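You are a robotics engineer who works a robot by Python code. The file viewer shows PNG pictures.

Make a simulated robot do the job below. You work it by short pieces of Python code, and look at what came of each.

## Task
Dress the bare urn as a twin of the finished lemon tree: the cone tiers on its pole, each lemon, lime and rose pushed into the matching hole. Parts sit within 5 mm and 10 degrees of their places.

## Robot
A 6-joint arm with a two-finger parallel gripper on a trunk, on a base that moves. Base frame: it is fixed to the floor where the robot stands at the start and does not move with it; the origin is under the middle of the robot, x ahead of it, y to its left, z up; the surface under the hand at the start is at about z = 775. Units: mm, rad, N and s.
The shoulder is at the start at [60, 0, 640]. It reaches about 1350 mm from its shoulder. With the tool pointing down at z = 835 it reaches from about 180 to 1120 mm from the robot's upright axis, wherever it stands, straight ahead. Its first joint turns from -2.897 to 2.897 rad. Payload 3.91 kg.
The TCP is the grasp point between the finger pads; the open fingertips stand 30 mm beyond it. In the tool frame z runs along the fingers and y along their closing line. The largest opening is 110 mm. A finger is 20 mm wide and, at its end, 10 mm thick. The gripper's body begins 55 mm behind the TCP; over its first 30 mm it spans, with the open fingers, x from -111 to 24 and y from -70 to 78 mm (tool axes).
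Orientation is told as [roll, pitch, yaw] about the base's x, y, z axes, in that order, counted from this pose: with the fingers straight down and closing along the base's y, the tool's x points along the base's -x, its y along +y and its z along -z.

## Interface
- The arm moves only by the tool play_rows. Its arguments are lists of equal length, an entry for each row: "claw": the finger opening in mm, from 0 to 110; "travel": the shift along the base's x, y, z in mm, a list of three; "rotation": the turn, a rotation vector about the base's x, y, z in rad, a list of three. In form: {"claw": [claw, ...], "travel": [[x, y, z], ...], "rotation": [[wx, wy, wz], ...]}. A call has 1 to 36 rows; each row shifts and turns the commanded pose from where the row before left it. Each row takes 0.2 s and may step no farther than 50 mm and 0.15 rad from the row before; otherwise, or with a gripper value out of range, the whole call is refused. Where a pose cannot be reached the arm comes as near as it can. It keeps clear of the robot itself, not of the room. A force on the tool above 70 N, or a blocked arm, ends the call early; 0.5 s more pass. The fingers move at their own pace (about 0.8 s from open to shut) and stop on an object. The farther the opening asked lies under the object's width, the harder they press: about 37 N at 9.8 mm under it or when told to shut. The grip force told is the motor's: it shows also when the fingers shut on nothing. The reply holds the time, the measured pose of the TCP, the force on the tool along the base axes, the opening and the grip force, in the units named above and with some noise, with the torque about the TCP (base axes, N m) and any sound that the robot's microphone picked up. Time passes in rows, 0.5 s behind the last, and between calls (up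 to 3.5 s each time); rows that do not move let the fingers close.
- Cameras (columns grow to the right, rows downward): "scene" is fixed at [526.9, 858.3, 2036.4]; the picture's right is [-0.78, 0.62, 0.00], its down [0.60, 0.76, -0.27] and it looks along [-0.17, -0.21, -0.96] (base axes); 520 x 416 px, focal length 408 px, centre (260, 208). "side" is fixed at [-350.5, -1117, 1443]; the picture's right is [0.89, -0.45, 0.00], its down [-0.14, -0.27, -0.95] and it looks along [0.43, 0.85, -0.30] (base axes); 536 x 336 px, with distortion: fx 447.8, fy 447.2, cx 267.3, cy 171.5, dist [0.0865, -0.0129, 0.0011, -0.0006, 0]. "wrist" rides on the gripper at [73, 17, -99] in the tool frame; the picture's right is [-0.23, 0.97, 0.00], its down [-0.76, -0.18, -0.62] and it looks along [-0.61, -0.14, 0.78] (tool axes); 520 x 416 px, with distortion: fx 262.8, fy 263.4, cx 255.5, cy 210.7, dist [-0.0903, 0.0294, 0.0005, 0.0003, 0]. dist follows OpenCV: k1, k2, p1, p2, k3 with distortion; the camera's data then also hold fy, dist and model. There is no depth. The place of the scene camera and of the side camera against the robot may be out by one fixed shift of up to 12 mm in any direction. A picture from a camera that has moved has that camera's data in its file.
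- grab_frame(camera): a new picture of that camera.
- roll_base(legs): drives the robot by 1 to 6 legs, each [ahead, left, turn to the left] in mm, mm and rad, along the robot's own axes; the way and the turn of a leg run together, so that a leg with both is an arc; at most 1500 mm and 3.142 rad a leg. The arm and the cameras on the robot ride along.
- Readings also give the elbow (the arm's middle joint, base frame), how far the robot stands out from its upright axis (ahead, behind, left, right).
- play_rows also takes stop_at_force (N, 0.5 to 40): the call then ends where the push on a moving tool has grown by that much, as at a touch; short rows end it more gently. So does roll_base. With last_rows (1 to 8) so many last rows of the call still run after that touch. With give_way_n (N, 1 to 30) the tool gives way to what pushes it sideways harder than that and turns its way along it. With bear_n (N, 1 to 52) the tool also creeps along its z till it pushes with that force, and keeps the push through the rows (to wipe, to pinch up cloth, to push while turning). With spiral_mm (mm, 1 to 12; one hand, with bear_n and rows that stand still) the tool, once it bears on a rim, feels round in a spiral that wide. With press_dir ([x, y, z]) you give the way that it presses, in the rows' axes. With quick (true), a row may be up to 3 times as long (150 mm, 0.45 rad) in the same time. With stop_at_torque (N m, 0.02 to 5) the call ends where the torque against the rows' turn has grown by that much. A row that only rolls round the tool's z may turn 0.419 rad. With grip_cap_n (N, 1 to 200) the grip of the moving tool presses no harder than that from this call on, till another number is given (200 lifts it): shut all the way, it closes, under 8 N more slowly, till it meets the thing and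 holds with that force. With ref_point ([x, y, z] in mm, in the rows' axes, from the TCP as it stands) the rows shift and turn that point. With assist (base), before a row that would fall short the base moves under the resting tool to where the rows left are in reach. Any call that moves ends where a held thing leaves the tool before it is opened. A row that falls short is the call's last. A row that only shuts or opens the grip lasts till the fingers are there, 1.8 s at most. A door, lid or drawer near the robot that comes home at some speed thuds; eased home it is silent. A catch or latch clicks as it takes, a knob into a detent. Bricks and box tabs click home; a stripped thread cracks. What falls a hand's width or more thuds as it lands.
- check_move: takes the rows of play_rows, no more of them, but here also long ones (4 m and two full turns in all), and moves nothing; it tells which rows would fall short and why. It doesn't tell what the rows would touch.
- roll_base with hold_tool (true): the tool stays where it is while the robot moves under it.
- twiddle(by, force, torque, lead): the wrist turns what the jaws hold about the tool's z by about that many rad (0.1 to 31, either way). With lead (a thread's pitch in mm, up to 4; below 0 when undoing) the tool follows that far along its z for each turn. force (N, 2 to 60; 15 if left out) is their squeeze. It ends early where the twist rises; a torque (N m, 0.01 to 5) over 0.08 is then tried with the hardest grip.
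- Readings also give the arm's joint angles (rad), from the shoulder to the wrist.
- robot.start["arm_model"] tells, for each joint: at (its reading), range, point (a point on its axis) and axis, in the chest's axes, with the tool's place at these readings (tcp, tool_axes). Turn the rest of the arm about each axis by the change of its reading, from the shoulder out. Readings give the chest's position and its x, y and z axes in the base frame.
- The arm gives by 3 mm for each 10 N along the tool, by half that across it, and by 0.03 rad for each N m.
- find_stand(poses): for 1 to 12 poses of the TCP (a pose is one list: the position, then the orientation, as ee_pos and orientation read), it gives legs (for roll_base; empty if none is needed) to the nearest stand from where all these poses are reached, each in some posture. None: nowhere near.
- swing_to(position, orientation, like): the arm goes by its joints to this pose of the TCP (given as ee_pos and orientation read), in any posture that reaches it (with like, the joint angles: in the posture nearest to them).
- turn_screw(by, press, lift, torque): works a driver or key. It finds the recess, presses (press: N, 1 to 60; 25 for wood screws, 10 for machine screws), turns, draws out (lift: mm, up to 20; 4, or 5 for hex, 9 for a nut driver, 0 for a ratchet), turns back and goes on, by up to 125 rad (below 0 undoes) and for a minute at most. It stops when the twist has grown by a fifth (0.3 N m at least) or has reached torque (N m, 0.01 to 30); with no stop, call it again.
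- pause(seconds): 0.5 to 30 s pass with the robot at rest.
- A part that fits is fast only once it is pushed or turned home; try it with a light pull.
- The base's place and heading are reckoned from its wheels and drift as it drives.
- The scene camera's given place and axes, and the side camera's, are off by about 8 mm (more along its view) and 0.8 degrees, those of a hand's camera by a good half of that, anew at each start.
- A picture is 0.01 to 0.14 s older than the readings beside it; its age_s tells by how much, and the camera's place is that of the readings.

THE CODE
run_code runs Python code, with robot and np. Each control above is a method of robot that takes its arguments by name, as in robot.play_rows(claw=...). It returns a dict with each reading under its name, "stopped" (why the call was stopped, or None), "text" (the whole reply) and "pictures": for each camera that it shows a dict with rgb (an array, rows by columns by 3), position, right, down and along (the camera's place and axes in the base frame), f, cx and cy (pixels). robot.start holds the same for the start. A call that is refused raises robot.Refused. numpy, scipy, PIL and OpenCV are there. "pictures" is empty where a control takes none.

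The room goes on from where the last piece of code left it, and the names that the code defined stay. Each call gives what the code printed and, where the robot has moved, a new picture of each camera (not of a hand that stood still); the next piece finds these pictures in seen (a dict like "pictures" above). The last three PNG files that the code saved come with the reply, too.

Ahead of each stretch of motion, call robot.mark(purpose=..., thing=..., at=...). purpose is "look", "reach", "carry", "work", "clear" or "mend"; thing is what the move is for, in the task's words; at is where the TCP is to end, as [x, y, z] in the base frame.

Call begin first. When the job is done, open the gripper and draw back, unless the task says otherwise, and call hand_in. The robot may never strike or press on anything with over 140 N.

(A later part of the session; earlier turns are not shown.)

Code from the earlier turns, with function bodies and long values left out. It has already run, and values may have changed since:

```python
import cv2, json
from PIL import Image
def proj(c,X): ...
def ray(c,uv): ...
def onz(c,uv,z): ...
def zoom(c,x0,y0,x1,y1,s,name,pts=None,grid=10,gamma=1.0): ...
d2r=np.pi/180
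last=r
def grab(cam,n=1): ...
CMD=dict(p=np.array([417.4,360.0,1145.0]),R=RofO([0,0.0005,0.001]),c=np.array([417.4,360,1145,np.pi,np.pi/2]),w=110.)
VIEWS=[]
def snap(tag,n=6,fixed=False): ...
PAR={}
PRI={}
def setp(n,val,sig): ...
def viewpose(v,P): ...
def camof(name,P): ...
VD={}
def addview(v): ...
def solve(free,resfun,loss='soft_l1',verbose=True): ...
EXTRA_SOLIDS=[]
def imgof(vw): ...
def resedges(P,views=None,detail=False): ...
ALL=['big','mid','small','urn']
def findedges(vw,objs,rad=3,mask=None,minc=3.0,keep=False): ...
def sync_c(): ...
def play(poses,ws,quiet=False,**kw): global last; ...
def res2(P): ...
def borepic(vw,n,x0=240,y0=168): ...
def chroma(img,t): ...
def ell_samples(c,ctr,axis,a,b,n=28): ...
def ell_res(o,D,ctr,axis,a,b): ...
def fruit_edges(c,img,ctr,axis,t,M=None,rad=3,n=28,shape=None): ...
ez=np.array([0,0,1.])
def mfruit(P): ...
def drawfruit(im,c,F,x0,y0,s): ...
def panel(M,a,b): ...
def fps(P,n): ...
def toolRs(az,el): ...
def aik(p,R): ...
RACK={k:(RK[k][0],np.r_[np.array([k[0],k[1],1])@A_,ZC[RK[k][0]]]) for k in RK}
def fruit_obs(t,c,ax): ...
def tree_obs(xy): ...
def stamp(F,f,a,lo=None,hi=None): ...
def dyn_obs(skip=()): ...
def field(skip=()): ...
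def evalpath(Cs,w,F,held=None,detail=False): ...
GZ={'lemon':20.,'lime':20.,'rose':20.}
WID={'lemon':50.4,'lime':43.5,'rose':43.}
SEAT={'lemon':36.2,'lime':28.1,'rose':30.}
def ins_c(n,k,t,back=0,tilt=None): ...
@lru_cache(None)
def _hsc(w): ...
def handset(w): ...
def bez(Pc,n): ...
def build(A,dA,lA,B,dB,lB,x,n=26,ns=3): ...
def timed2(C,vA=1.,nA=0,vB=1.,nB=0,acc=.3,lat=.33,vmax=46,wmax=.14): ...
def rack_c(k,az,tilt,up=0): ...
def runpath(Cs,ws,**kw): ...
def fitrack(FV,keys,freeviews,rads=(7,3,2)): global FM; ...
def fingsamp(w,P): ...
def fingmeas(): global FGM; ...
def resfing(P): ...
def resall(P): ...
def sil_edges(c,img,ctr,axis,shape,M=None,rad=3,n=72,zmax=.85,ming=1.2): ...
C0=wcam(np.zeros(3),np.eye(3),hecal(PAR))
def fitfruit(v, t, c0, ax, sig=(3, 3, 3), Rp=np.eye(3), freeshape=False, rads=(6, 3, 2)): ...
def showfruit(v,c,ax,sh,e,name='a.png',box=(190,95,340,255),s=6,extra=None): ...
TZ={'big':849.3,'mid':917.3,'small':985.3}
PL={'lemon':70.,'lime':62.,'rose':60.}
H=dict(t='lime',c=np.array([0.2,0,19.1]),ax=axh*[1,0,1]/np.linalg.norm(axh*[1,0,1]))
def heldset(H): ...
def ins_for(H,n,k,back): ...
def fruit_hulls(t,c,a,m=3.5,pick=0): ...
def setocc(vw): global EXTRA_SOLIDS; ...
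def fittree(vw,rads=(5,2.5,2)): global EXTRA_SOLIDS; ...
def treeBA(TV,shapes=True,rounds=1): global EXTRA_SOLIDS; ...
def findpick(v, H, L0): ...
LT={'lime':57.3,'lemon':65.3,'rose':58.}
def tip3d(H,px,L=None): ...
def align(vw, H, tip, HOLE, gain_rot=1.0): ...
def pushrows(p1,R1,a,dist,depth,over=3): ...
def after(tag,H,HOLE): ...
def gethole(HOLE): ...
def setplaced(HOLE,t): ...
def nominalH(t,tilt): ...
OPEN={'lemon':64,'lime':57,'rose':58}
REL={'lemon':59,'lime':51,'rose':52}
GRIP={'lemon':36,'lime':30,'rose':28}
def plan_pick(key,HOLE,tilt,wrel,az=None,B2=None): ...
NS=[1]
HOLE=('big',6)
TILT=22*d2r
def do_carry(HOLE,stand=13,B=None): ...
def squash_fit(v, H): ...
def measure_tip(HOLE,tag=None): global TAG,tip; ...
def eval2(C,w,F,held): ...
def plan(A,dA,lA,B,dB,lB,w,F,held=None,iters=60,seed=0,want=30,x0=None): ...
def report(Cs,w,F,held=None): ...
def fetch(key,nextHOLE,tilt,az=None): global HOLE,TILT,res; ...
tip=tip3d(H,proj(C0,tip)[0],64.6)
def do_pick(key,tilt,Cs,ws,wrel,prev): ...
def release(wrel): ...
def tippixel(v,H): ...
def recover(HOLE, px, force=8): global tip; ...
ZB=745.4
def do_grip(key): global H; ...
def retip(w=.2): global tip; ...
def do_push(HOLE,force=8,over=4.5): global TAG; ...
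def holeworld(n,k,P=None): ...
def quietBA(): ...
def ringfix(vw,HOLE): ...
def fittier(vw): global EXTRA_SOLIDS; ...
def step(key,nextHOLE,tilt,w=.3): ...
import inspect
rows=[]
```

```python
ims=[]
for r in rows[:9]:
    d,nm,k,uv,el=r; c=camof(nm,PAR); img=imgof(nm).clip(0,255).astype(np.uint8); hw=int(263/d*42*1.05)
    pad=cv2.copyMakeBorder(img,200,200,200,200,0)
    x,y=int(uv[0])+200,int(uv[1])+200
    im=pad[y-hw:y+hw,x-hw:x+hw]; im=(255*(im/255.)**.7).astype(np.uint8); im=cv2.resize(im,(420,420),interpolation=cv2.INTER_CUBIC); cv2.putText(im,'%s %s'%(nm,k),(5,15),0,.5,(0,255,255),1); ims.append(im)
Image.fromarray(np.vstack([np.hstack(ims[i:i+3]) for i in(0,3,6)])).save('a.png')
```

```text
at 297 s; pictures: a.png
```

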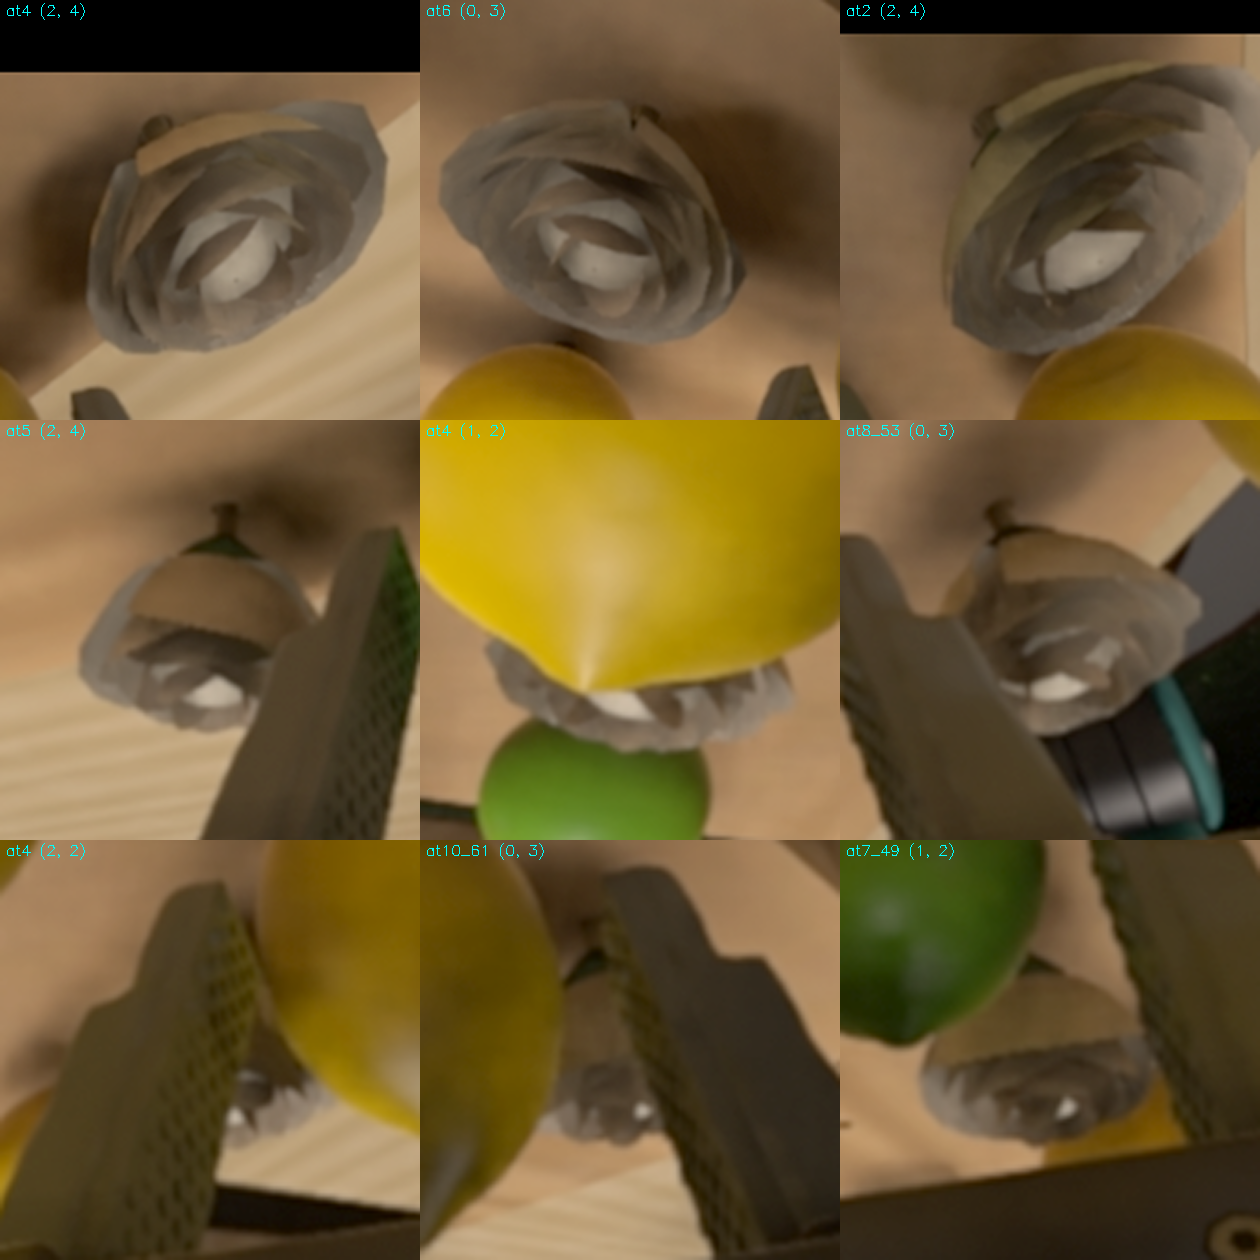

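```python
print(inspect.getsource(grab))
gs=grab('side',30); gc=grab('scene',30)
print(type(gs), gs.keys() if isinstance(gs,dict) else None)
zoom(gs['rgb'],250,190,335,250,14,'a.png',gamma=.8)
zoom(gs['rgb'],255,100,320,160,16,'b.png',gamma=.8)
zoom(gc['rgb'],125,95,210,190,12,'c.png',gamma=.8)
```

```text
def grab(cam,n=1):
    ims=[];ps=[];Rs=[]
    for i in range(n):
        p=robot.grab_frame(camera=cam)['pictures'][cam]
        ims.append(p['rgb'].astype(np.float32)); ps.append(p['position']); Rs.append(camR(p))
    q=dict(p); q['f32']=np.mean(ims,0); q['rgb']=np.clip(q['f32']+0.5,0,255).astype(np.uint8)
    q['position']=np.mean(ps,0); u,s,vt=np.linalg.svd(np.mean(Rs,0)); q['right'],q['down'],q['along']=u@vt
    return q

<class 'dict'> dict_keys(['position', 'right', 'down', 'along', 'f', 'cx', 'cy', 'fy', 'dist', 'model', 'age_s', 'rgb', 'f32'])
at 297 s; pictures: a.png, b.png, c.png
```

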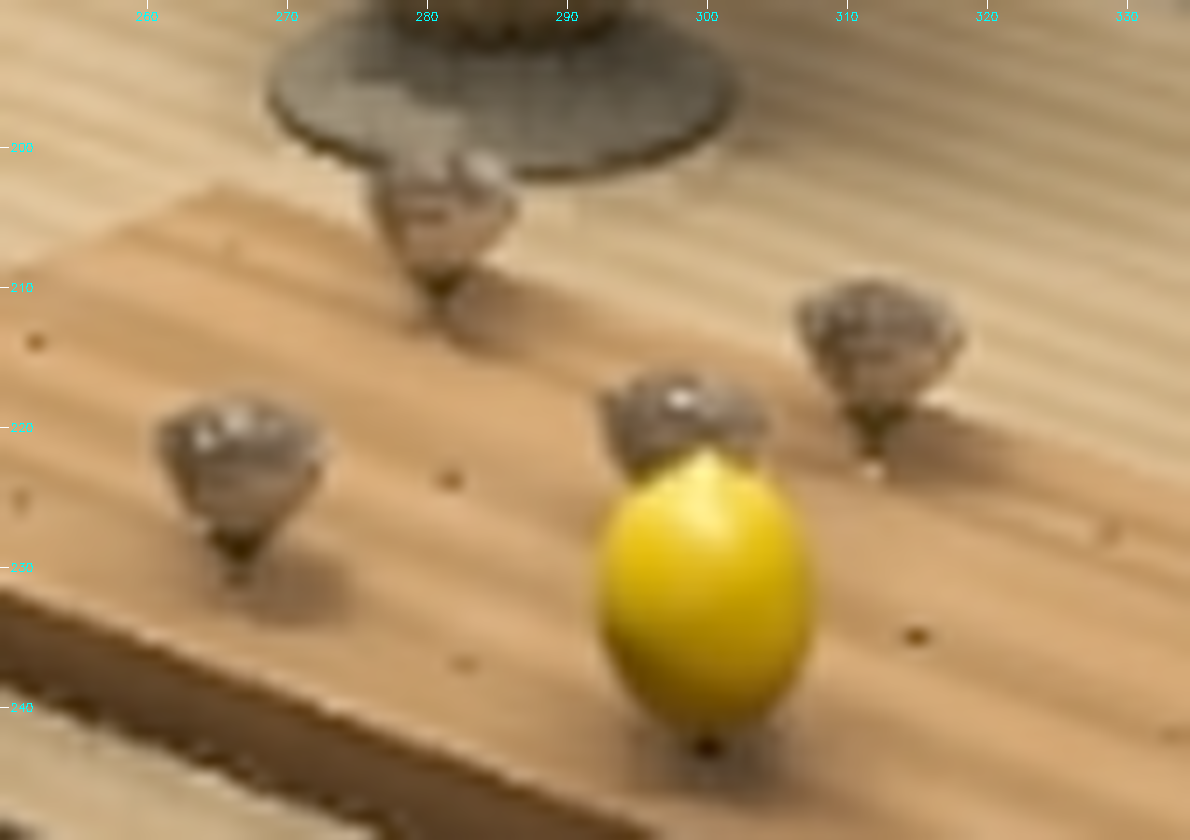

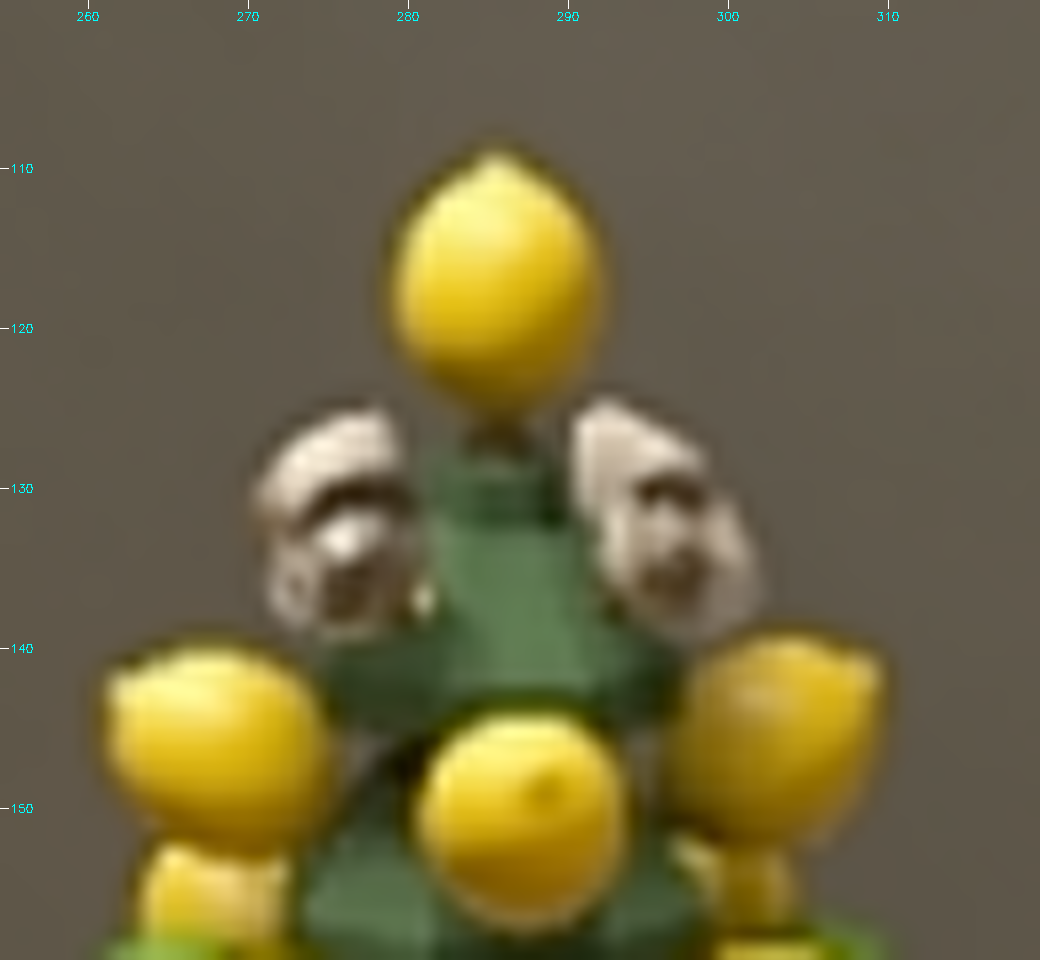

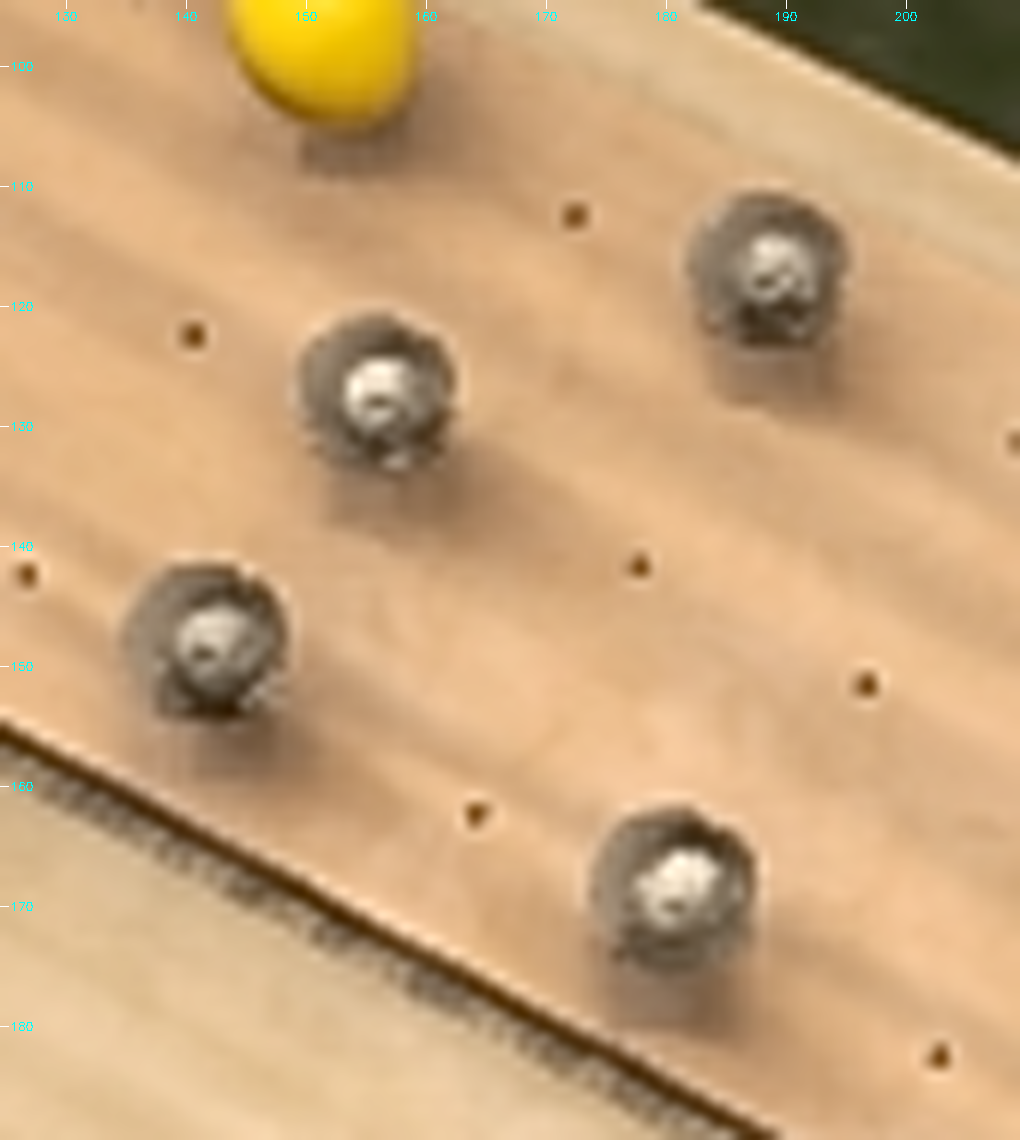

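```python
ims=[]
def crop(nm,k,s=None,size=620,pts=None,gamma=.7,hwmm=36):
    c=camof(nm,PAR); x=RACK[k][1]*[1,1,0]+[0,0,793]; uv=proj(c,x[None])[0]; d=np.linalg.norm(x-c['position']); hw=int(c['f']/((x-c['position'])@c['along'])*hwmm)
    x0,y0=max(0,int(uv[0])-hw),max(0,int(uv[1])-hw); s=size/(2*hw)
    im=zoom(imgof(nm).clip(0,255).astype(np.uint8),x0,y0,x0+2*hw,y0+2*hw,s,None,pts=None if pts is None else proj(c,pts),gamma=gamma)
    o=np.zeros((size,size,3),np.uint8); o[:min(size,im.shape[0]),:min(size,im.shape[1])]=im[:size,:size]; cv2.putText(o,'%s %s'%(nm,k),(40,size-10),0,.5,(0,255,255),1); return o
L=[('at4',(2,4)),('at2',(2,4)),('at5',(2,4)),('at3',(2,4))]
ims=[crop(n,k,pts=np.array([np.r_[RACK[k][1][:2],z] for z in (767.5,780,790,800,810)])) for n,k in L]
Image.fromarray(np.vstack([np.hstack(ims[:2]),np.hstack(ims[2:])])).save('a.png')
L=[('at6',(0,3)),('at8_53',(0,3)),('at7_49',(1,2)),('at9_57',(2,2))]
ims=[crop(n,k,pts=np.array([np.r_[RACK[k][1][:2],z] for z in (767.5,780,790,800,810)])) for n,k in L]
Image.fromarray(np.vstack([np.hstack(ims[:2]),np.hstack(ims[2:])])).save('b.png')
```

```text
at 297 s; pictures: a.png, b.png
```

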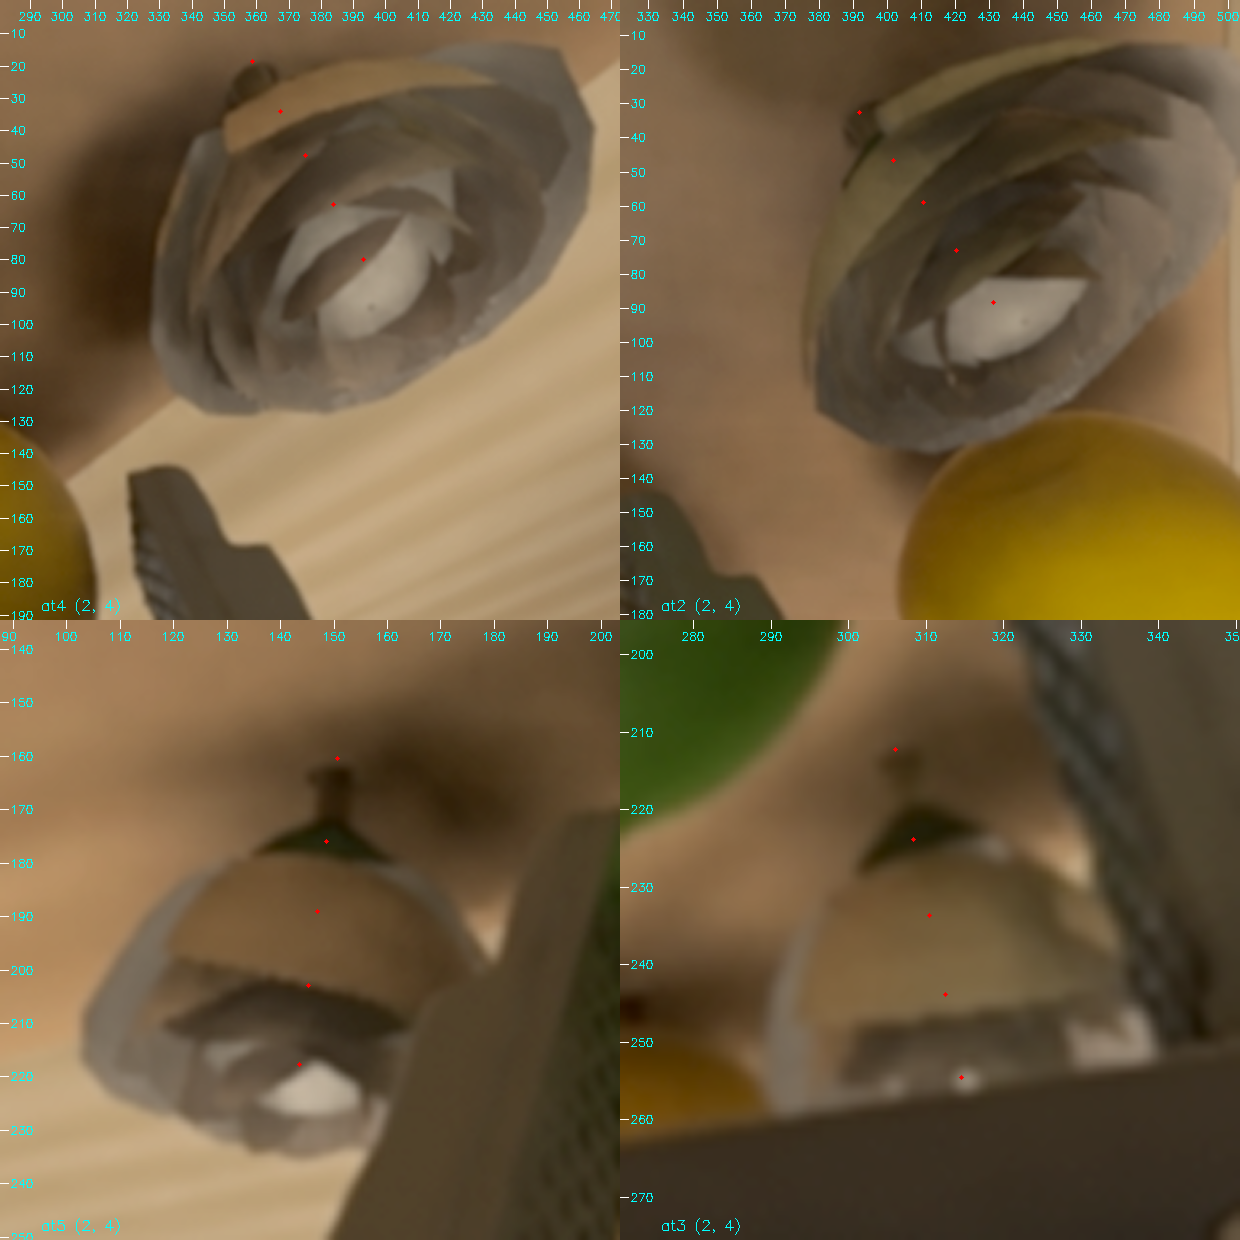

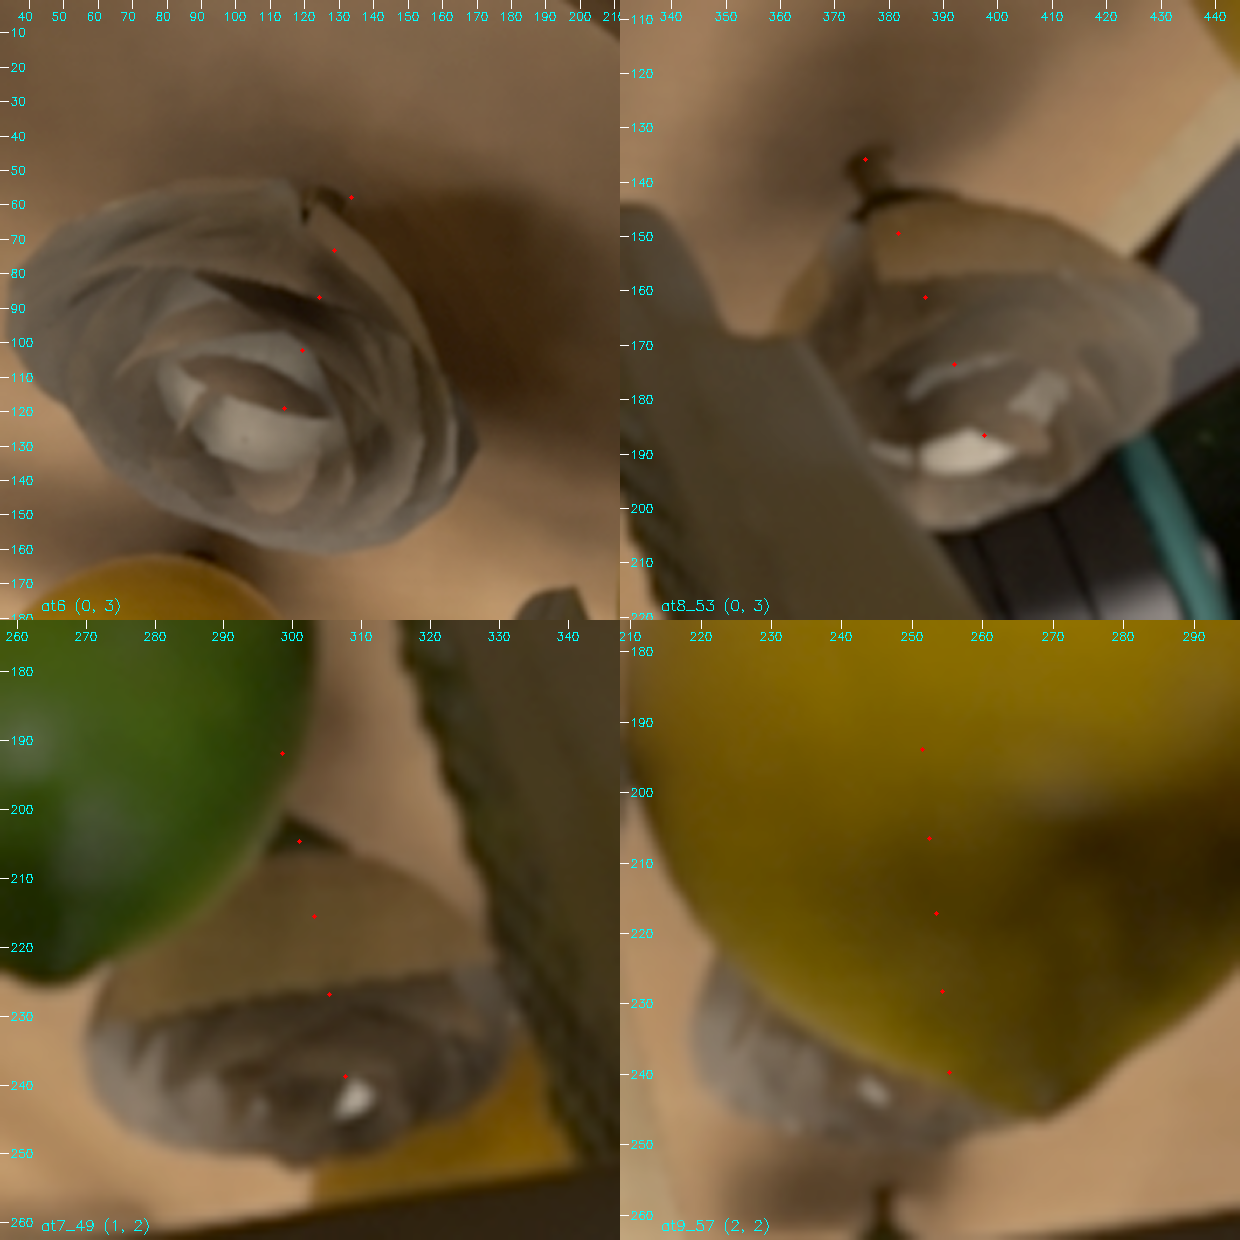

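```python
def tri2(obs):
    A=np.zeros((3,3)); b=np.zeros(3)
    for nm,px in obs:
        c=camof(nm,PAR); d=ray(c,px)[0]; M=np.eye(3)-np.outer(d,d); A+=M; b+=M@c['position']
    X=np.linalg.solve(A,b); return X,[ (proj(camof(nm,PAR),X[None])[0]-px).round(1) for nm,px in obs]
print(tri2([('at4',(396.3,95)),('at2',(440,93.3)),('at5',(146.5,225))]))
print(tri2([('at4',(359.5,24)),('at2',(392,36)),('at5',(149.5,163.5)),('at3',(306.5,214))]))
print(tri2([('at6',(102.5,128)),('at8_53',(394,191))]))
print(tri2([('at6',(126,60)),('at8_53',(376,136))]))
for nm in('at4','at2','at5','at3','at6','at8_53'): print(nm,camof(nm,PAR)['position'].round(1))
print(WID,OPEN,REL,GRIP,GZ,SEAT,LT,PL)
```

```text
(array([430.352, 327.08 , 813.862]), [array([ 1.6, -3.1]), array([ 2.8, -1.2]), array([-2.1,  0.4])])
(array([427.976, 326.478, 769.726]), [array([-0.2, -2. ]), array([ 1.8, -0.4]), array([ 0.2, -0.2]), array([-0.3,  0.4])])
(array([303.633, 193.862, 813.473]), [array([1.7, 2.7]), array([ 1.2, -1.5])])
(array([301.387, 192.501, 769.753]), [array([0.4, 0.7]), array([ 0.3, -0.4])])
at4 [349.1 306.1 888. ]
at2 [378.2 407.5 892.8]
at5 [284.1 373.4 881.8]
at3 [233.1 436.5 886.5]
at6 [225.5 159.7 892.3]
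at8_53 [443.7 131.7 892.6]
{'lemon': 52, 'lime': 43.5, 'rose': 43.0} {'lemon': 66, 'lime': 59, 'rose': 58} {'lemon': 60, 'lime': 51, 'rose': 52} {'lemon': 36, 'lime': 30, 'rose': 28} {'lemon': 20.0, 'lime': 20.0, 'rose': 20.0} {'lemon': 35.4, 'lime': 28.1, 'rose': 30.0} {'lime': 56.8, 'lemon': 64.3, 'rose': 58.0} {'lemon': 66.0, 'lime': 58.0, 'rose': 60.0}
at 297 s; pictures: none, as the robot has not moved
```

```python
RACK[(2,4)]=('rose',np.array([428.8,326.6,800.])); RACK[(0,3)]=('rose',np.array([301.3,192.9,800.])); RACK[(1,2)]=('rose',np.array([407.,156.,800.])); RACK[(2,2)]=('rose',np.array([485.4,188.,800.]))
SEAT['rose']=25.7; LT['rose']=54.6; PL['rose']=56.5; WID['rose']=47.; OPEN['rose']=61; REL['rose']=54
RPROF=[(-30.3,3),(-23.5,2),(-16,9),(-8,15),(0,19),(9,22)]
def rosepts(c,ax,prof=None):
    e1=np.cross(ax,[.01,1,.02]); e1/=np.linalg.norm(e1); e2=np.cross(ax,e1); th_=np.arange(40)*np.pi/20
    return [c+ax*s+r*(np.outer(np.cos(th_),e1)+np.outer(np.sin(th_),e2)) for s,r in (prof or RPROF)]
L=[('at4',(2,4)),('at5',(2,4)),('at8_53',(0,3)),('at7_49',(1,2))]
ims=[crop(n,k,pts=np.vstack(rosepts(RACK[k][1],ez)+[RACK[k][1]+ez*14])) for n,k in L]
Image.fromarray(np.vstack([np.hstack(ims[:2]),np.hstack(ims[2:])])).save('a.png')
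setplaced(HOLE,'lemon'); wrel=round(max(2*H['sh'][0]+6,last['opening']+8)); print(wrel)
PLANS={}
for key in[(0,3),(2,4)]:
    print(key); PLANS[key]=plan_pick(key,('small',6),22*d2r,wrel); print(len(PLANS[key][0]),PLANS[key][2].min(),PLANS[key][3].min())
```

```text
59
(0, 3)
rack headings [(71, np.float64(43.4), 19), (81, np.float64(43.4), 19), (91, np.float64(43.7), 19), (61, np.float64(43.7), 19)]
rows 19 fingers/held [4, 6, 17, 31, 46, 78, 150, 150, 150, 150, 150, 150, 150, 150, 68, 53, 38, 25, 20] rest 49 (body, row 0) margin 0.24 q7 2.76..1.84
start with release opening [ 3.7  5.9 16.4 30.9]
19 3.6838910579681396 0.24015394109847543
(2, 4)
rack headings [(81, np.float64(41.3), 13), (91, np.float64(41.6), 16), (101, np.float64(42.2), 19), (71, np.float64(42.9), 9)]
rows 19 fingers/held [4, 6, 13, 24, 35, 50, 79, 150, 150, 150, 150, 150, 150, 150, 81, 57, 37, 25, 20] rest 12 (cam, row 16) margin 0.24 q7 2.76..1.95
start with release opening [ 3.7  5.5 13.  24.5]
19 3.678248405456543 0.24007078159335693
at 297 s; pictures: a.png
```

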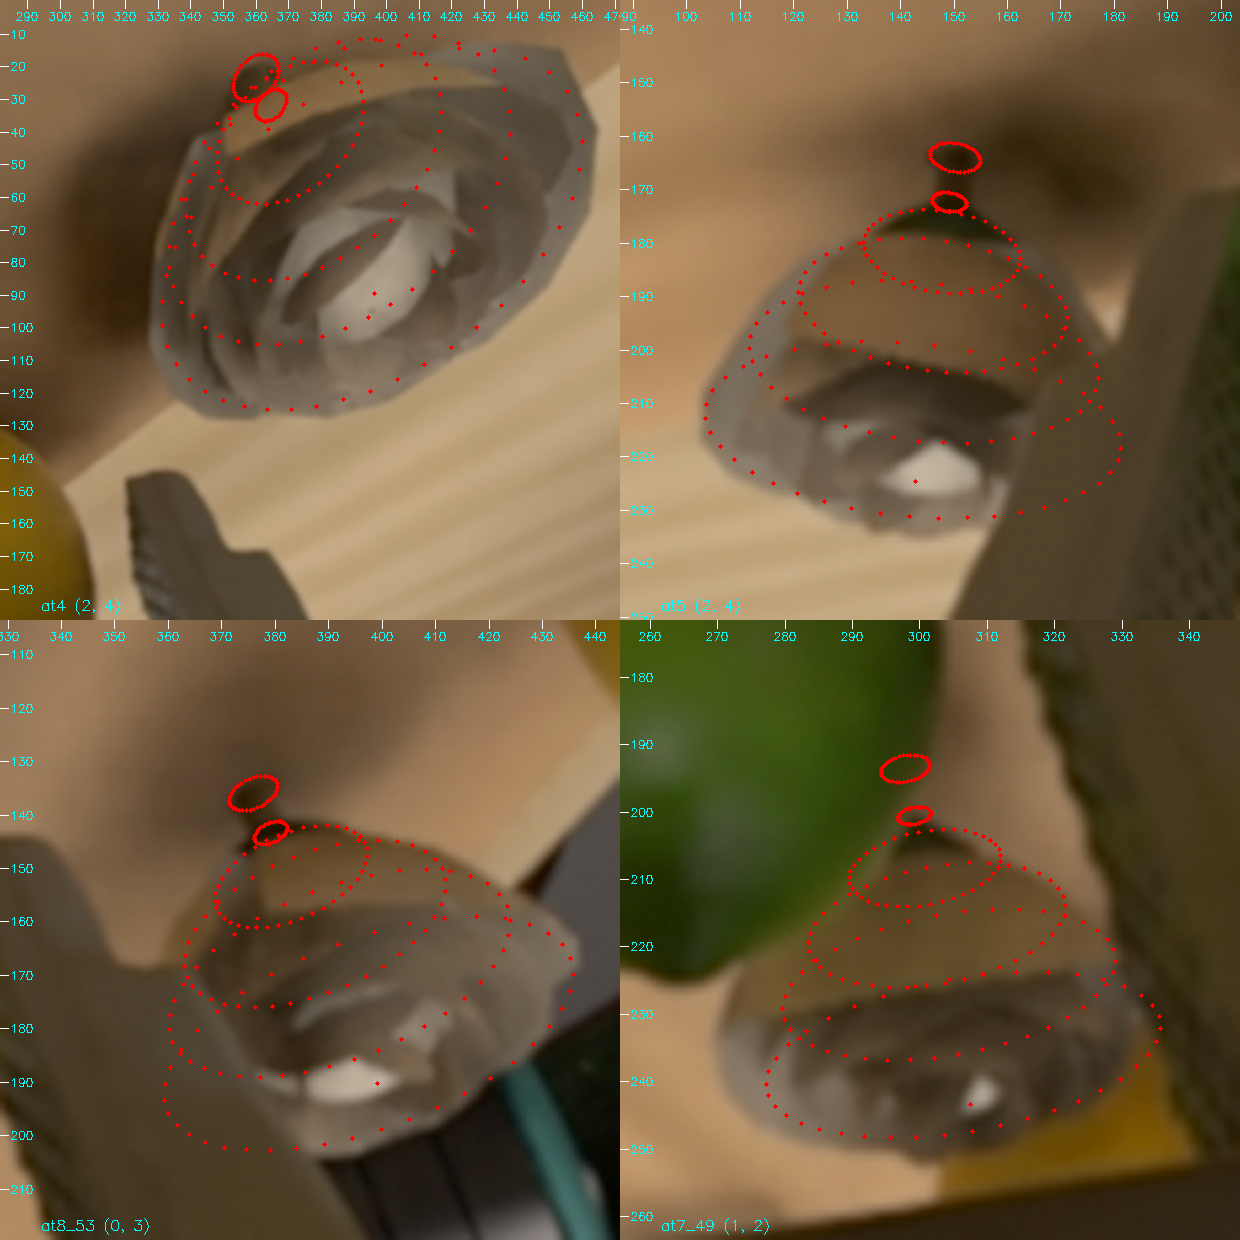

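```python
OPEN['rose']=63
def showrose(v,c,ax,name='a.png',box=(185,85,345,265),s=6,extra=None,gamma=.65):
    im=zoom(v,*box,s,None,grid=10,gamma=gamma,pts=proj(C0,np.vstack([r[::2] for r in rosepts(c,ax,[RPROF[i] for i in(0,1,2,5)])]+[c+ax*14])))
    if extra is not None:
        for u in proj(C0,np.array(extra)): cv2.drawMarker(im,tuple(((u-box[:2]+.5)*s-.5).round().astype(int).tolist()),(255,0,255),cv2.MARKER_CROSS,9,1)
    if name: Image.fromarray(im).save(name)
    return im
def go_rose(key,nextHOLE,tilt,wrel,prev,az=None):
    global HOLE,TILT,VAT
    Cs,ws,d,mg=plan_pick(key,nextHOLE,tilt,wrel,az)
    assert d[1:].min()>2 and mg.min()>.03
    HOLE=nextHOLE; TILT=tilt; NS[0]+=1
    robot.mark(purpose='clear',thing=prev,at=[float(x) for x in Cs[3,:3]])
    release(wrel)
    robot.mark(purpose='reach',thing='rose',at=[float(x) for x in Cs[-1,:3]])
    r=runpath(Cs,ws); assert not r['stopped']
    VAT=v=snap('at%d_%d'%(NS[0],len(VIEWS)),n=10); addview(v); p,R=v['tm']; c=R.T@(RACK[key][1]-p); print('nominal in hand',c.round(2))
    showrose(v,c,R.T@ez)
go_rose((0,3),('small',6),22*d2r,wrel,'lemon')
```

```text
rack headings [(71, np.float64(43.3), 19), (81, np.float64(43.4), 19), (61, np.float64(43.7), 19), (91, np.float64(43.7), 19)]
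rows 19 fingers/held [5, 7, 18, 33, 48, 78, 150, 150, 150, 150, 150, 150, 150, 150, 68, 52, 38, 25, 20] rest 49 (body, row 0) margin 0.24 q7 2.76..1.84
start with release opening [ 3.7  5.9 17.2 32.5]
t 301.4 pos [304.8 199.3 819.7] d [ 0.6 -1.   0.2] drot [ 2.  2. -0.] F [0.7, -0.4, -0.6] M [0.0, 0.0, 0.01] open 62.1 0.0 []
nominal in hand [ 0.51 -1.09 20.79]
at 301 s; pictures: scene, wrist, side, a.png
```

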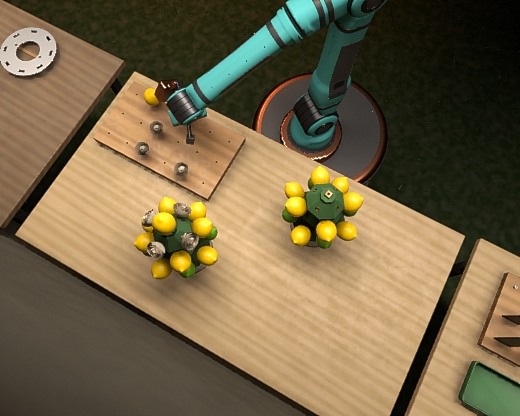

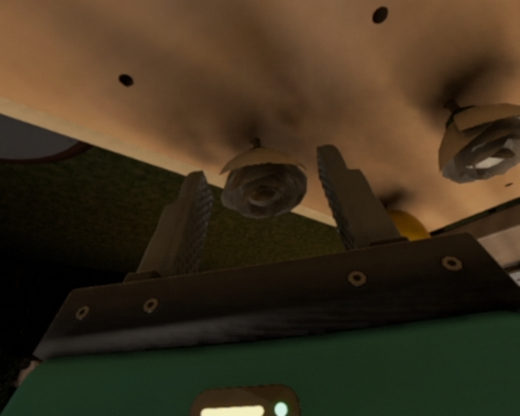

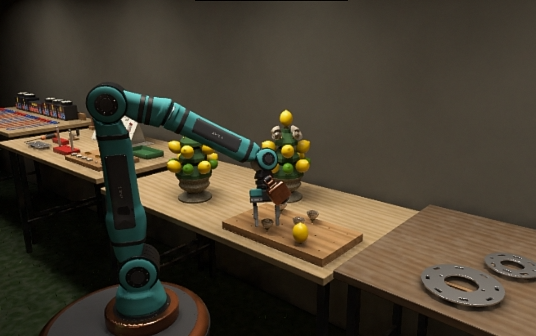

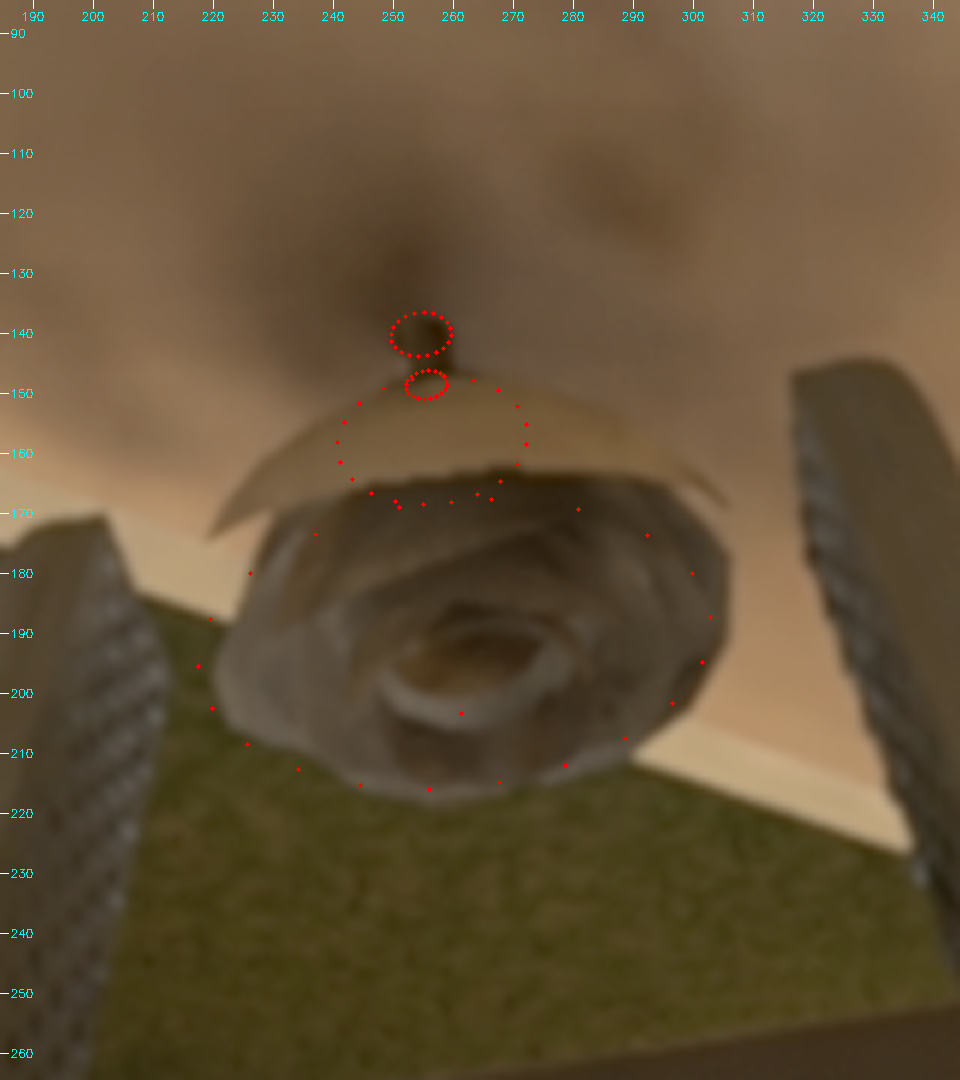

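```python
def close_rose(key,foot):
    global H,VG
    p,R=VAT['tm']; X=onz(camof(VAT['tag'],PAR),np.array([foot],float),769.7)[0]; c=R.T@(np.r_[X[:2],800.]-p); print('foot',X.round(1),'in hand',c.round(2))
    assert abs(c[1])<4.5 and abs(c[0])<4.5
    d=R[:,1]*(c[1]-.2)*(abs(c[1]-.2)>.6); pc,Rc=CMD['p'].copy(),CMD['R'].copy()
    r=play([(pc+d,Rc),(pc+d,Rc)],[CMD['w']-6,GRIP['rose']]); sync_c()
    zt_=(p[2]*2+r['ee_pos'][2])/3; ax=(R.T@ez)*[1,0,1]
    H=dict(t='rose',c=c*[1,0,1],ax=ax/np.linalg.norm(ax),sh=np.array([24.,20]),tipax=zt_-ZB); RACK.pop(key)
    VG=v=snap('grip%d_%d'%(NS[0],len(VIEWS)),n=10); addview(v); showrose(v,H['c'],H['ax'])
close_rose((0,3),(255.8,140.3)); print(H)
```

```text
foot [301.8 192.5 769.7] in hand [ 0.34 -0.46 20.86]
t 302.4 pos [303.1 198.7 818.6] d [-0.5 -1.8 -0.9] drot [2. 4. 1.] F [-0.5, 0.2, 0.9] M [0.0, 0.03, 0.0] open 45.5 12.2 []
{'t': 'rose', 'c': array([ 0.339, -0.   , 20.858]), 'ax': array([-0.373, -0.   , -0.928]), 'sh': array([24., 20.]), 'tipax': np.float64(73.78534308155395)}
at 302 s; pictures: scene, wrist, side, a.png
```

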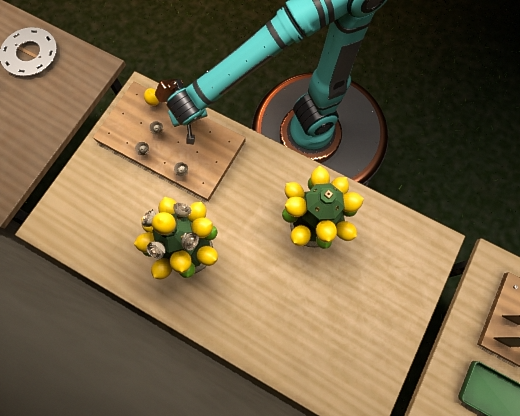

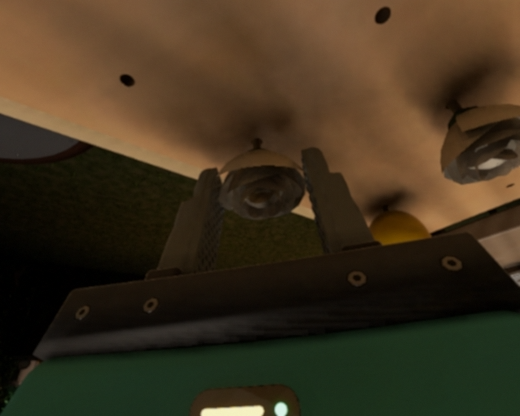

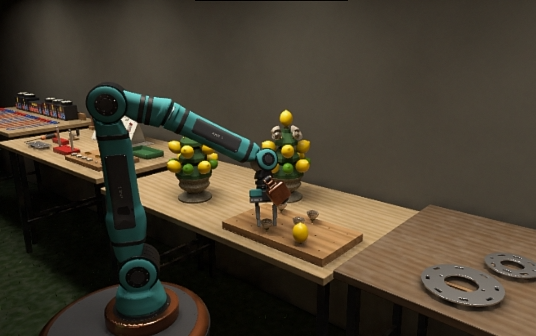

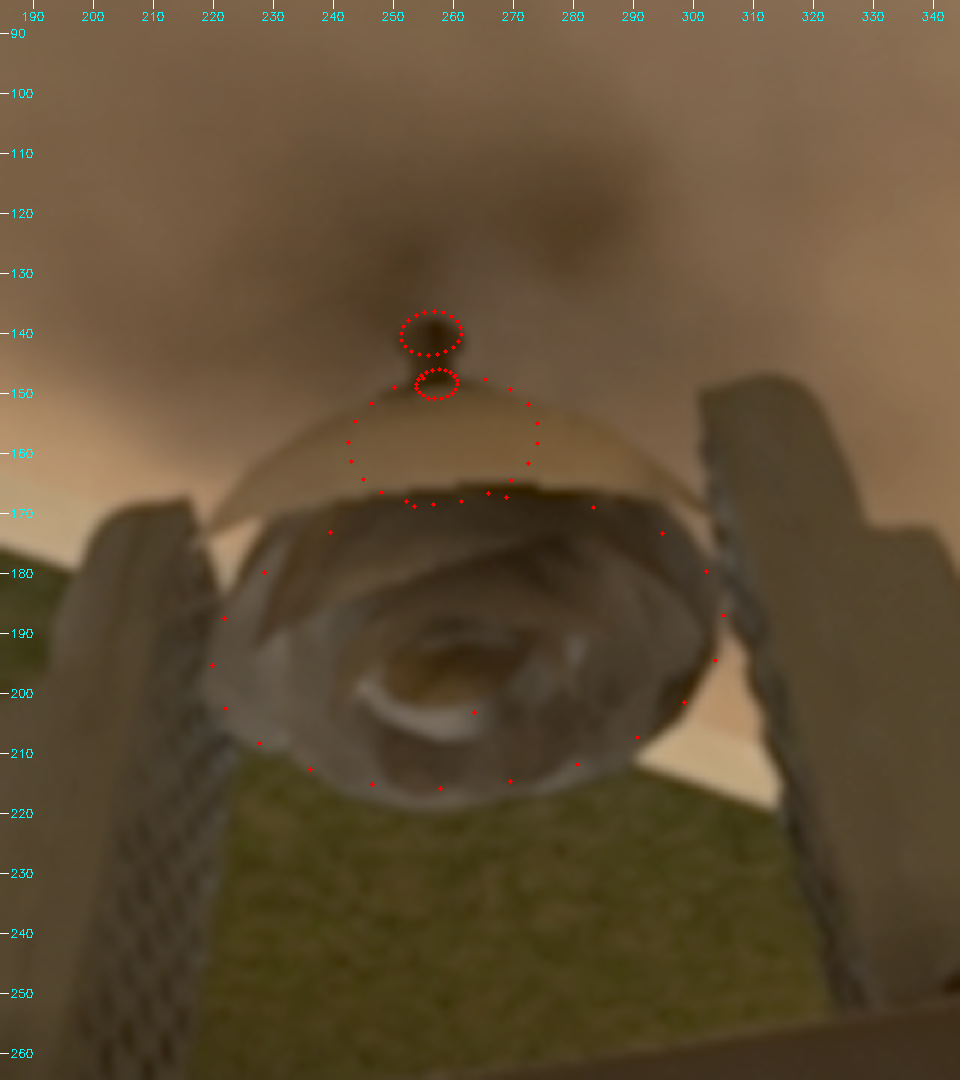

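```python
res=do_carry(HOLE)
v=VD[TAG]; p,R=viewpose(v,PAR); showrose(v,H['c'],H['ax'],name='b.png',box=(185,65,345,245),extra=[tip,R.T@(gethole(HOLE)[0]-p)])
```

```text
rows 18 fingers/held [-16, -1, 17, 44, 76, 126, 126, 126, 126, 126, 126, 126, 126, 65, 42, 23, 11, 6] rest 72 (body, row 0) margin 0.35 q7 1.84..1.68
push clearance {'finger': 15} open [17.2] margin 0.53
t 307.3 pos [ 221.9  622.2 1074.1] d [-1.2 -1.2 -1. ] drot [-4.  1.  5.] F [-0.1, -0.5, 0.6] M [0.01, 0.0, 0.0] open 45.4 17.7 []
fit {'mid': (1, 0.78), 'small': (82, 0.63), 'urn': (5, 0.64)} [ 1.6  0.9 -1.1] [0.7 2.7 3. ]
tip px [252.3 114.1] s 53.9 off -1.0 score 76
tip before the mouth 12.7, off sideways -1.62, off up/down -2.16, angle 1.6 deg
at 307 s; pictures: scene, wrist, side, a.png, b.png
```

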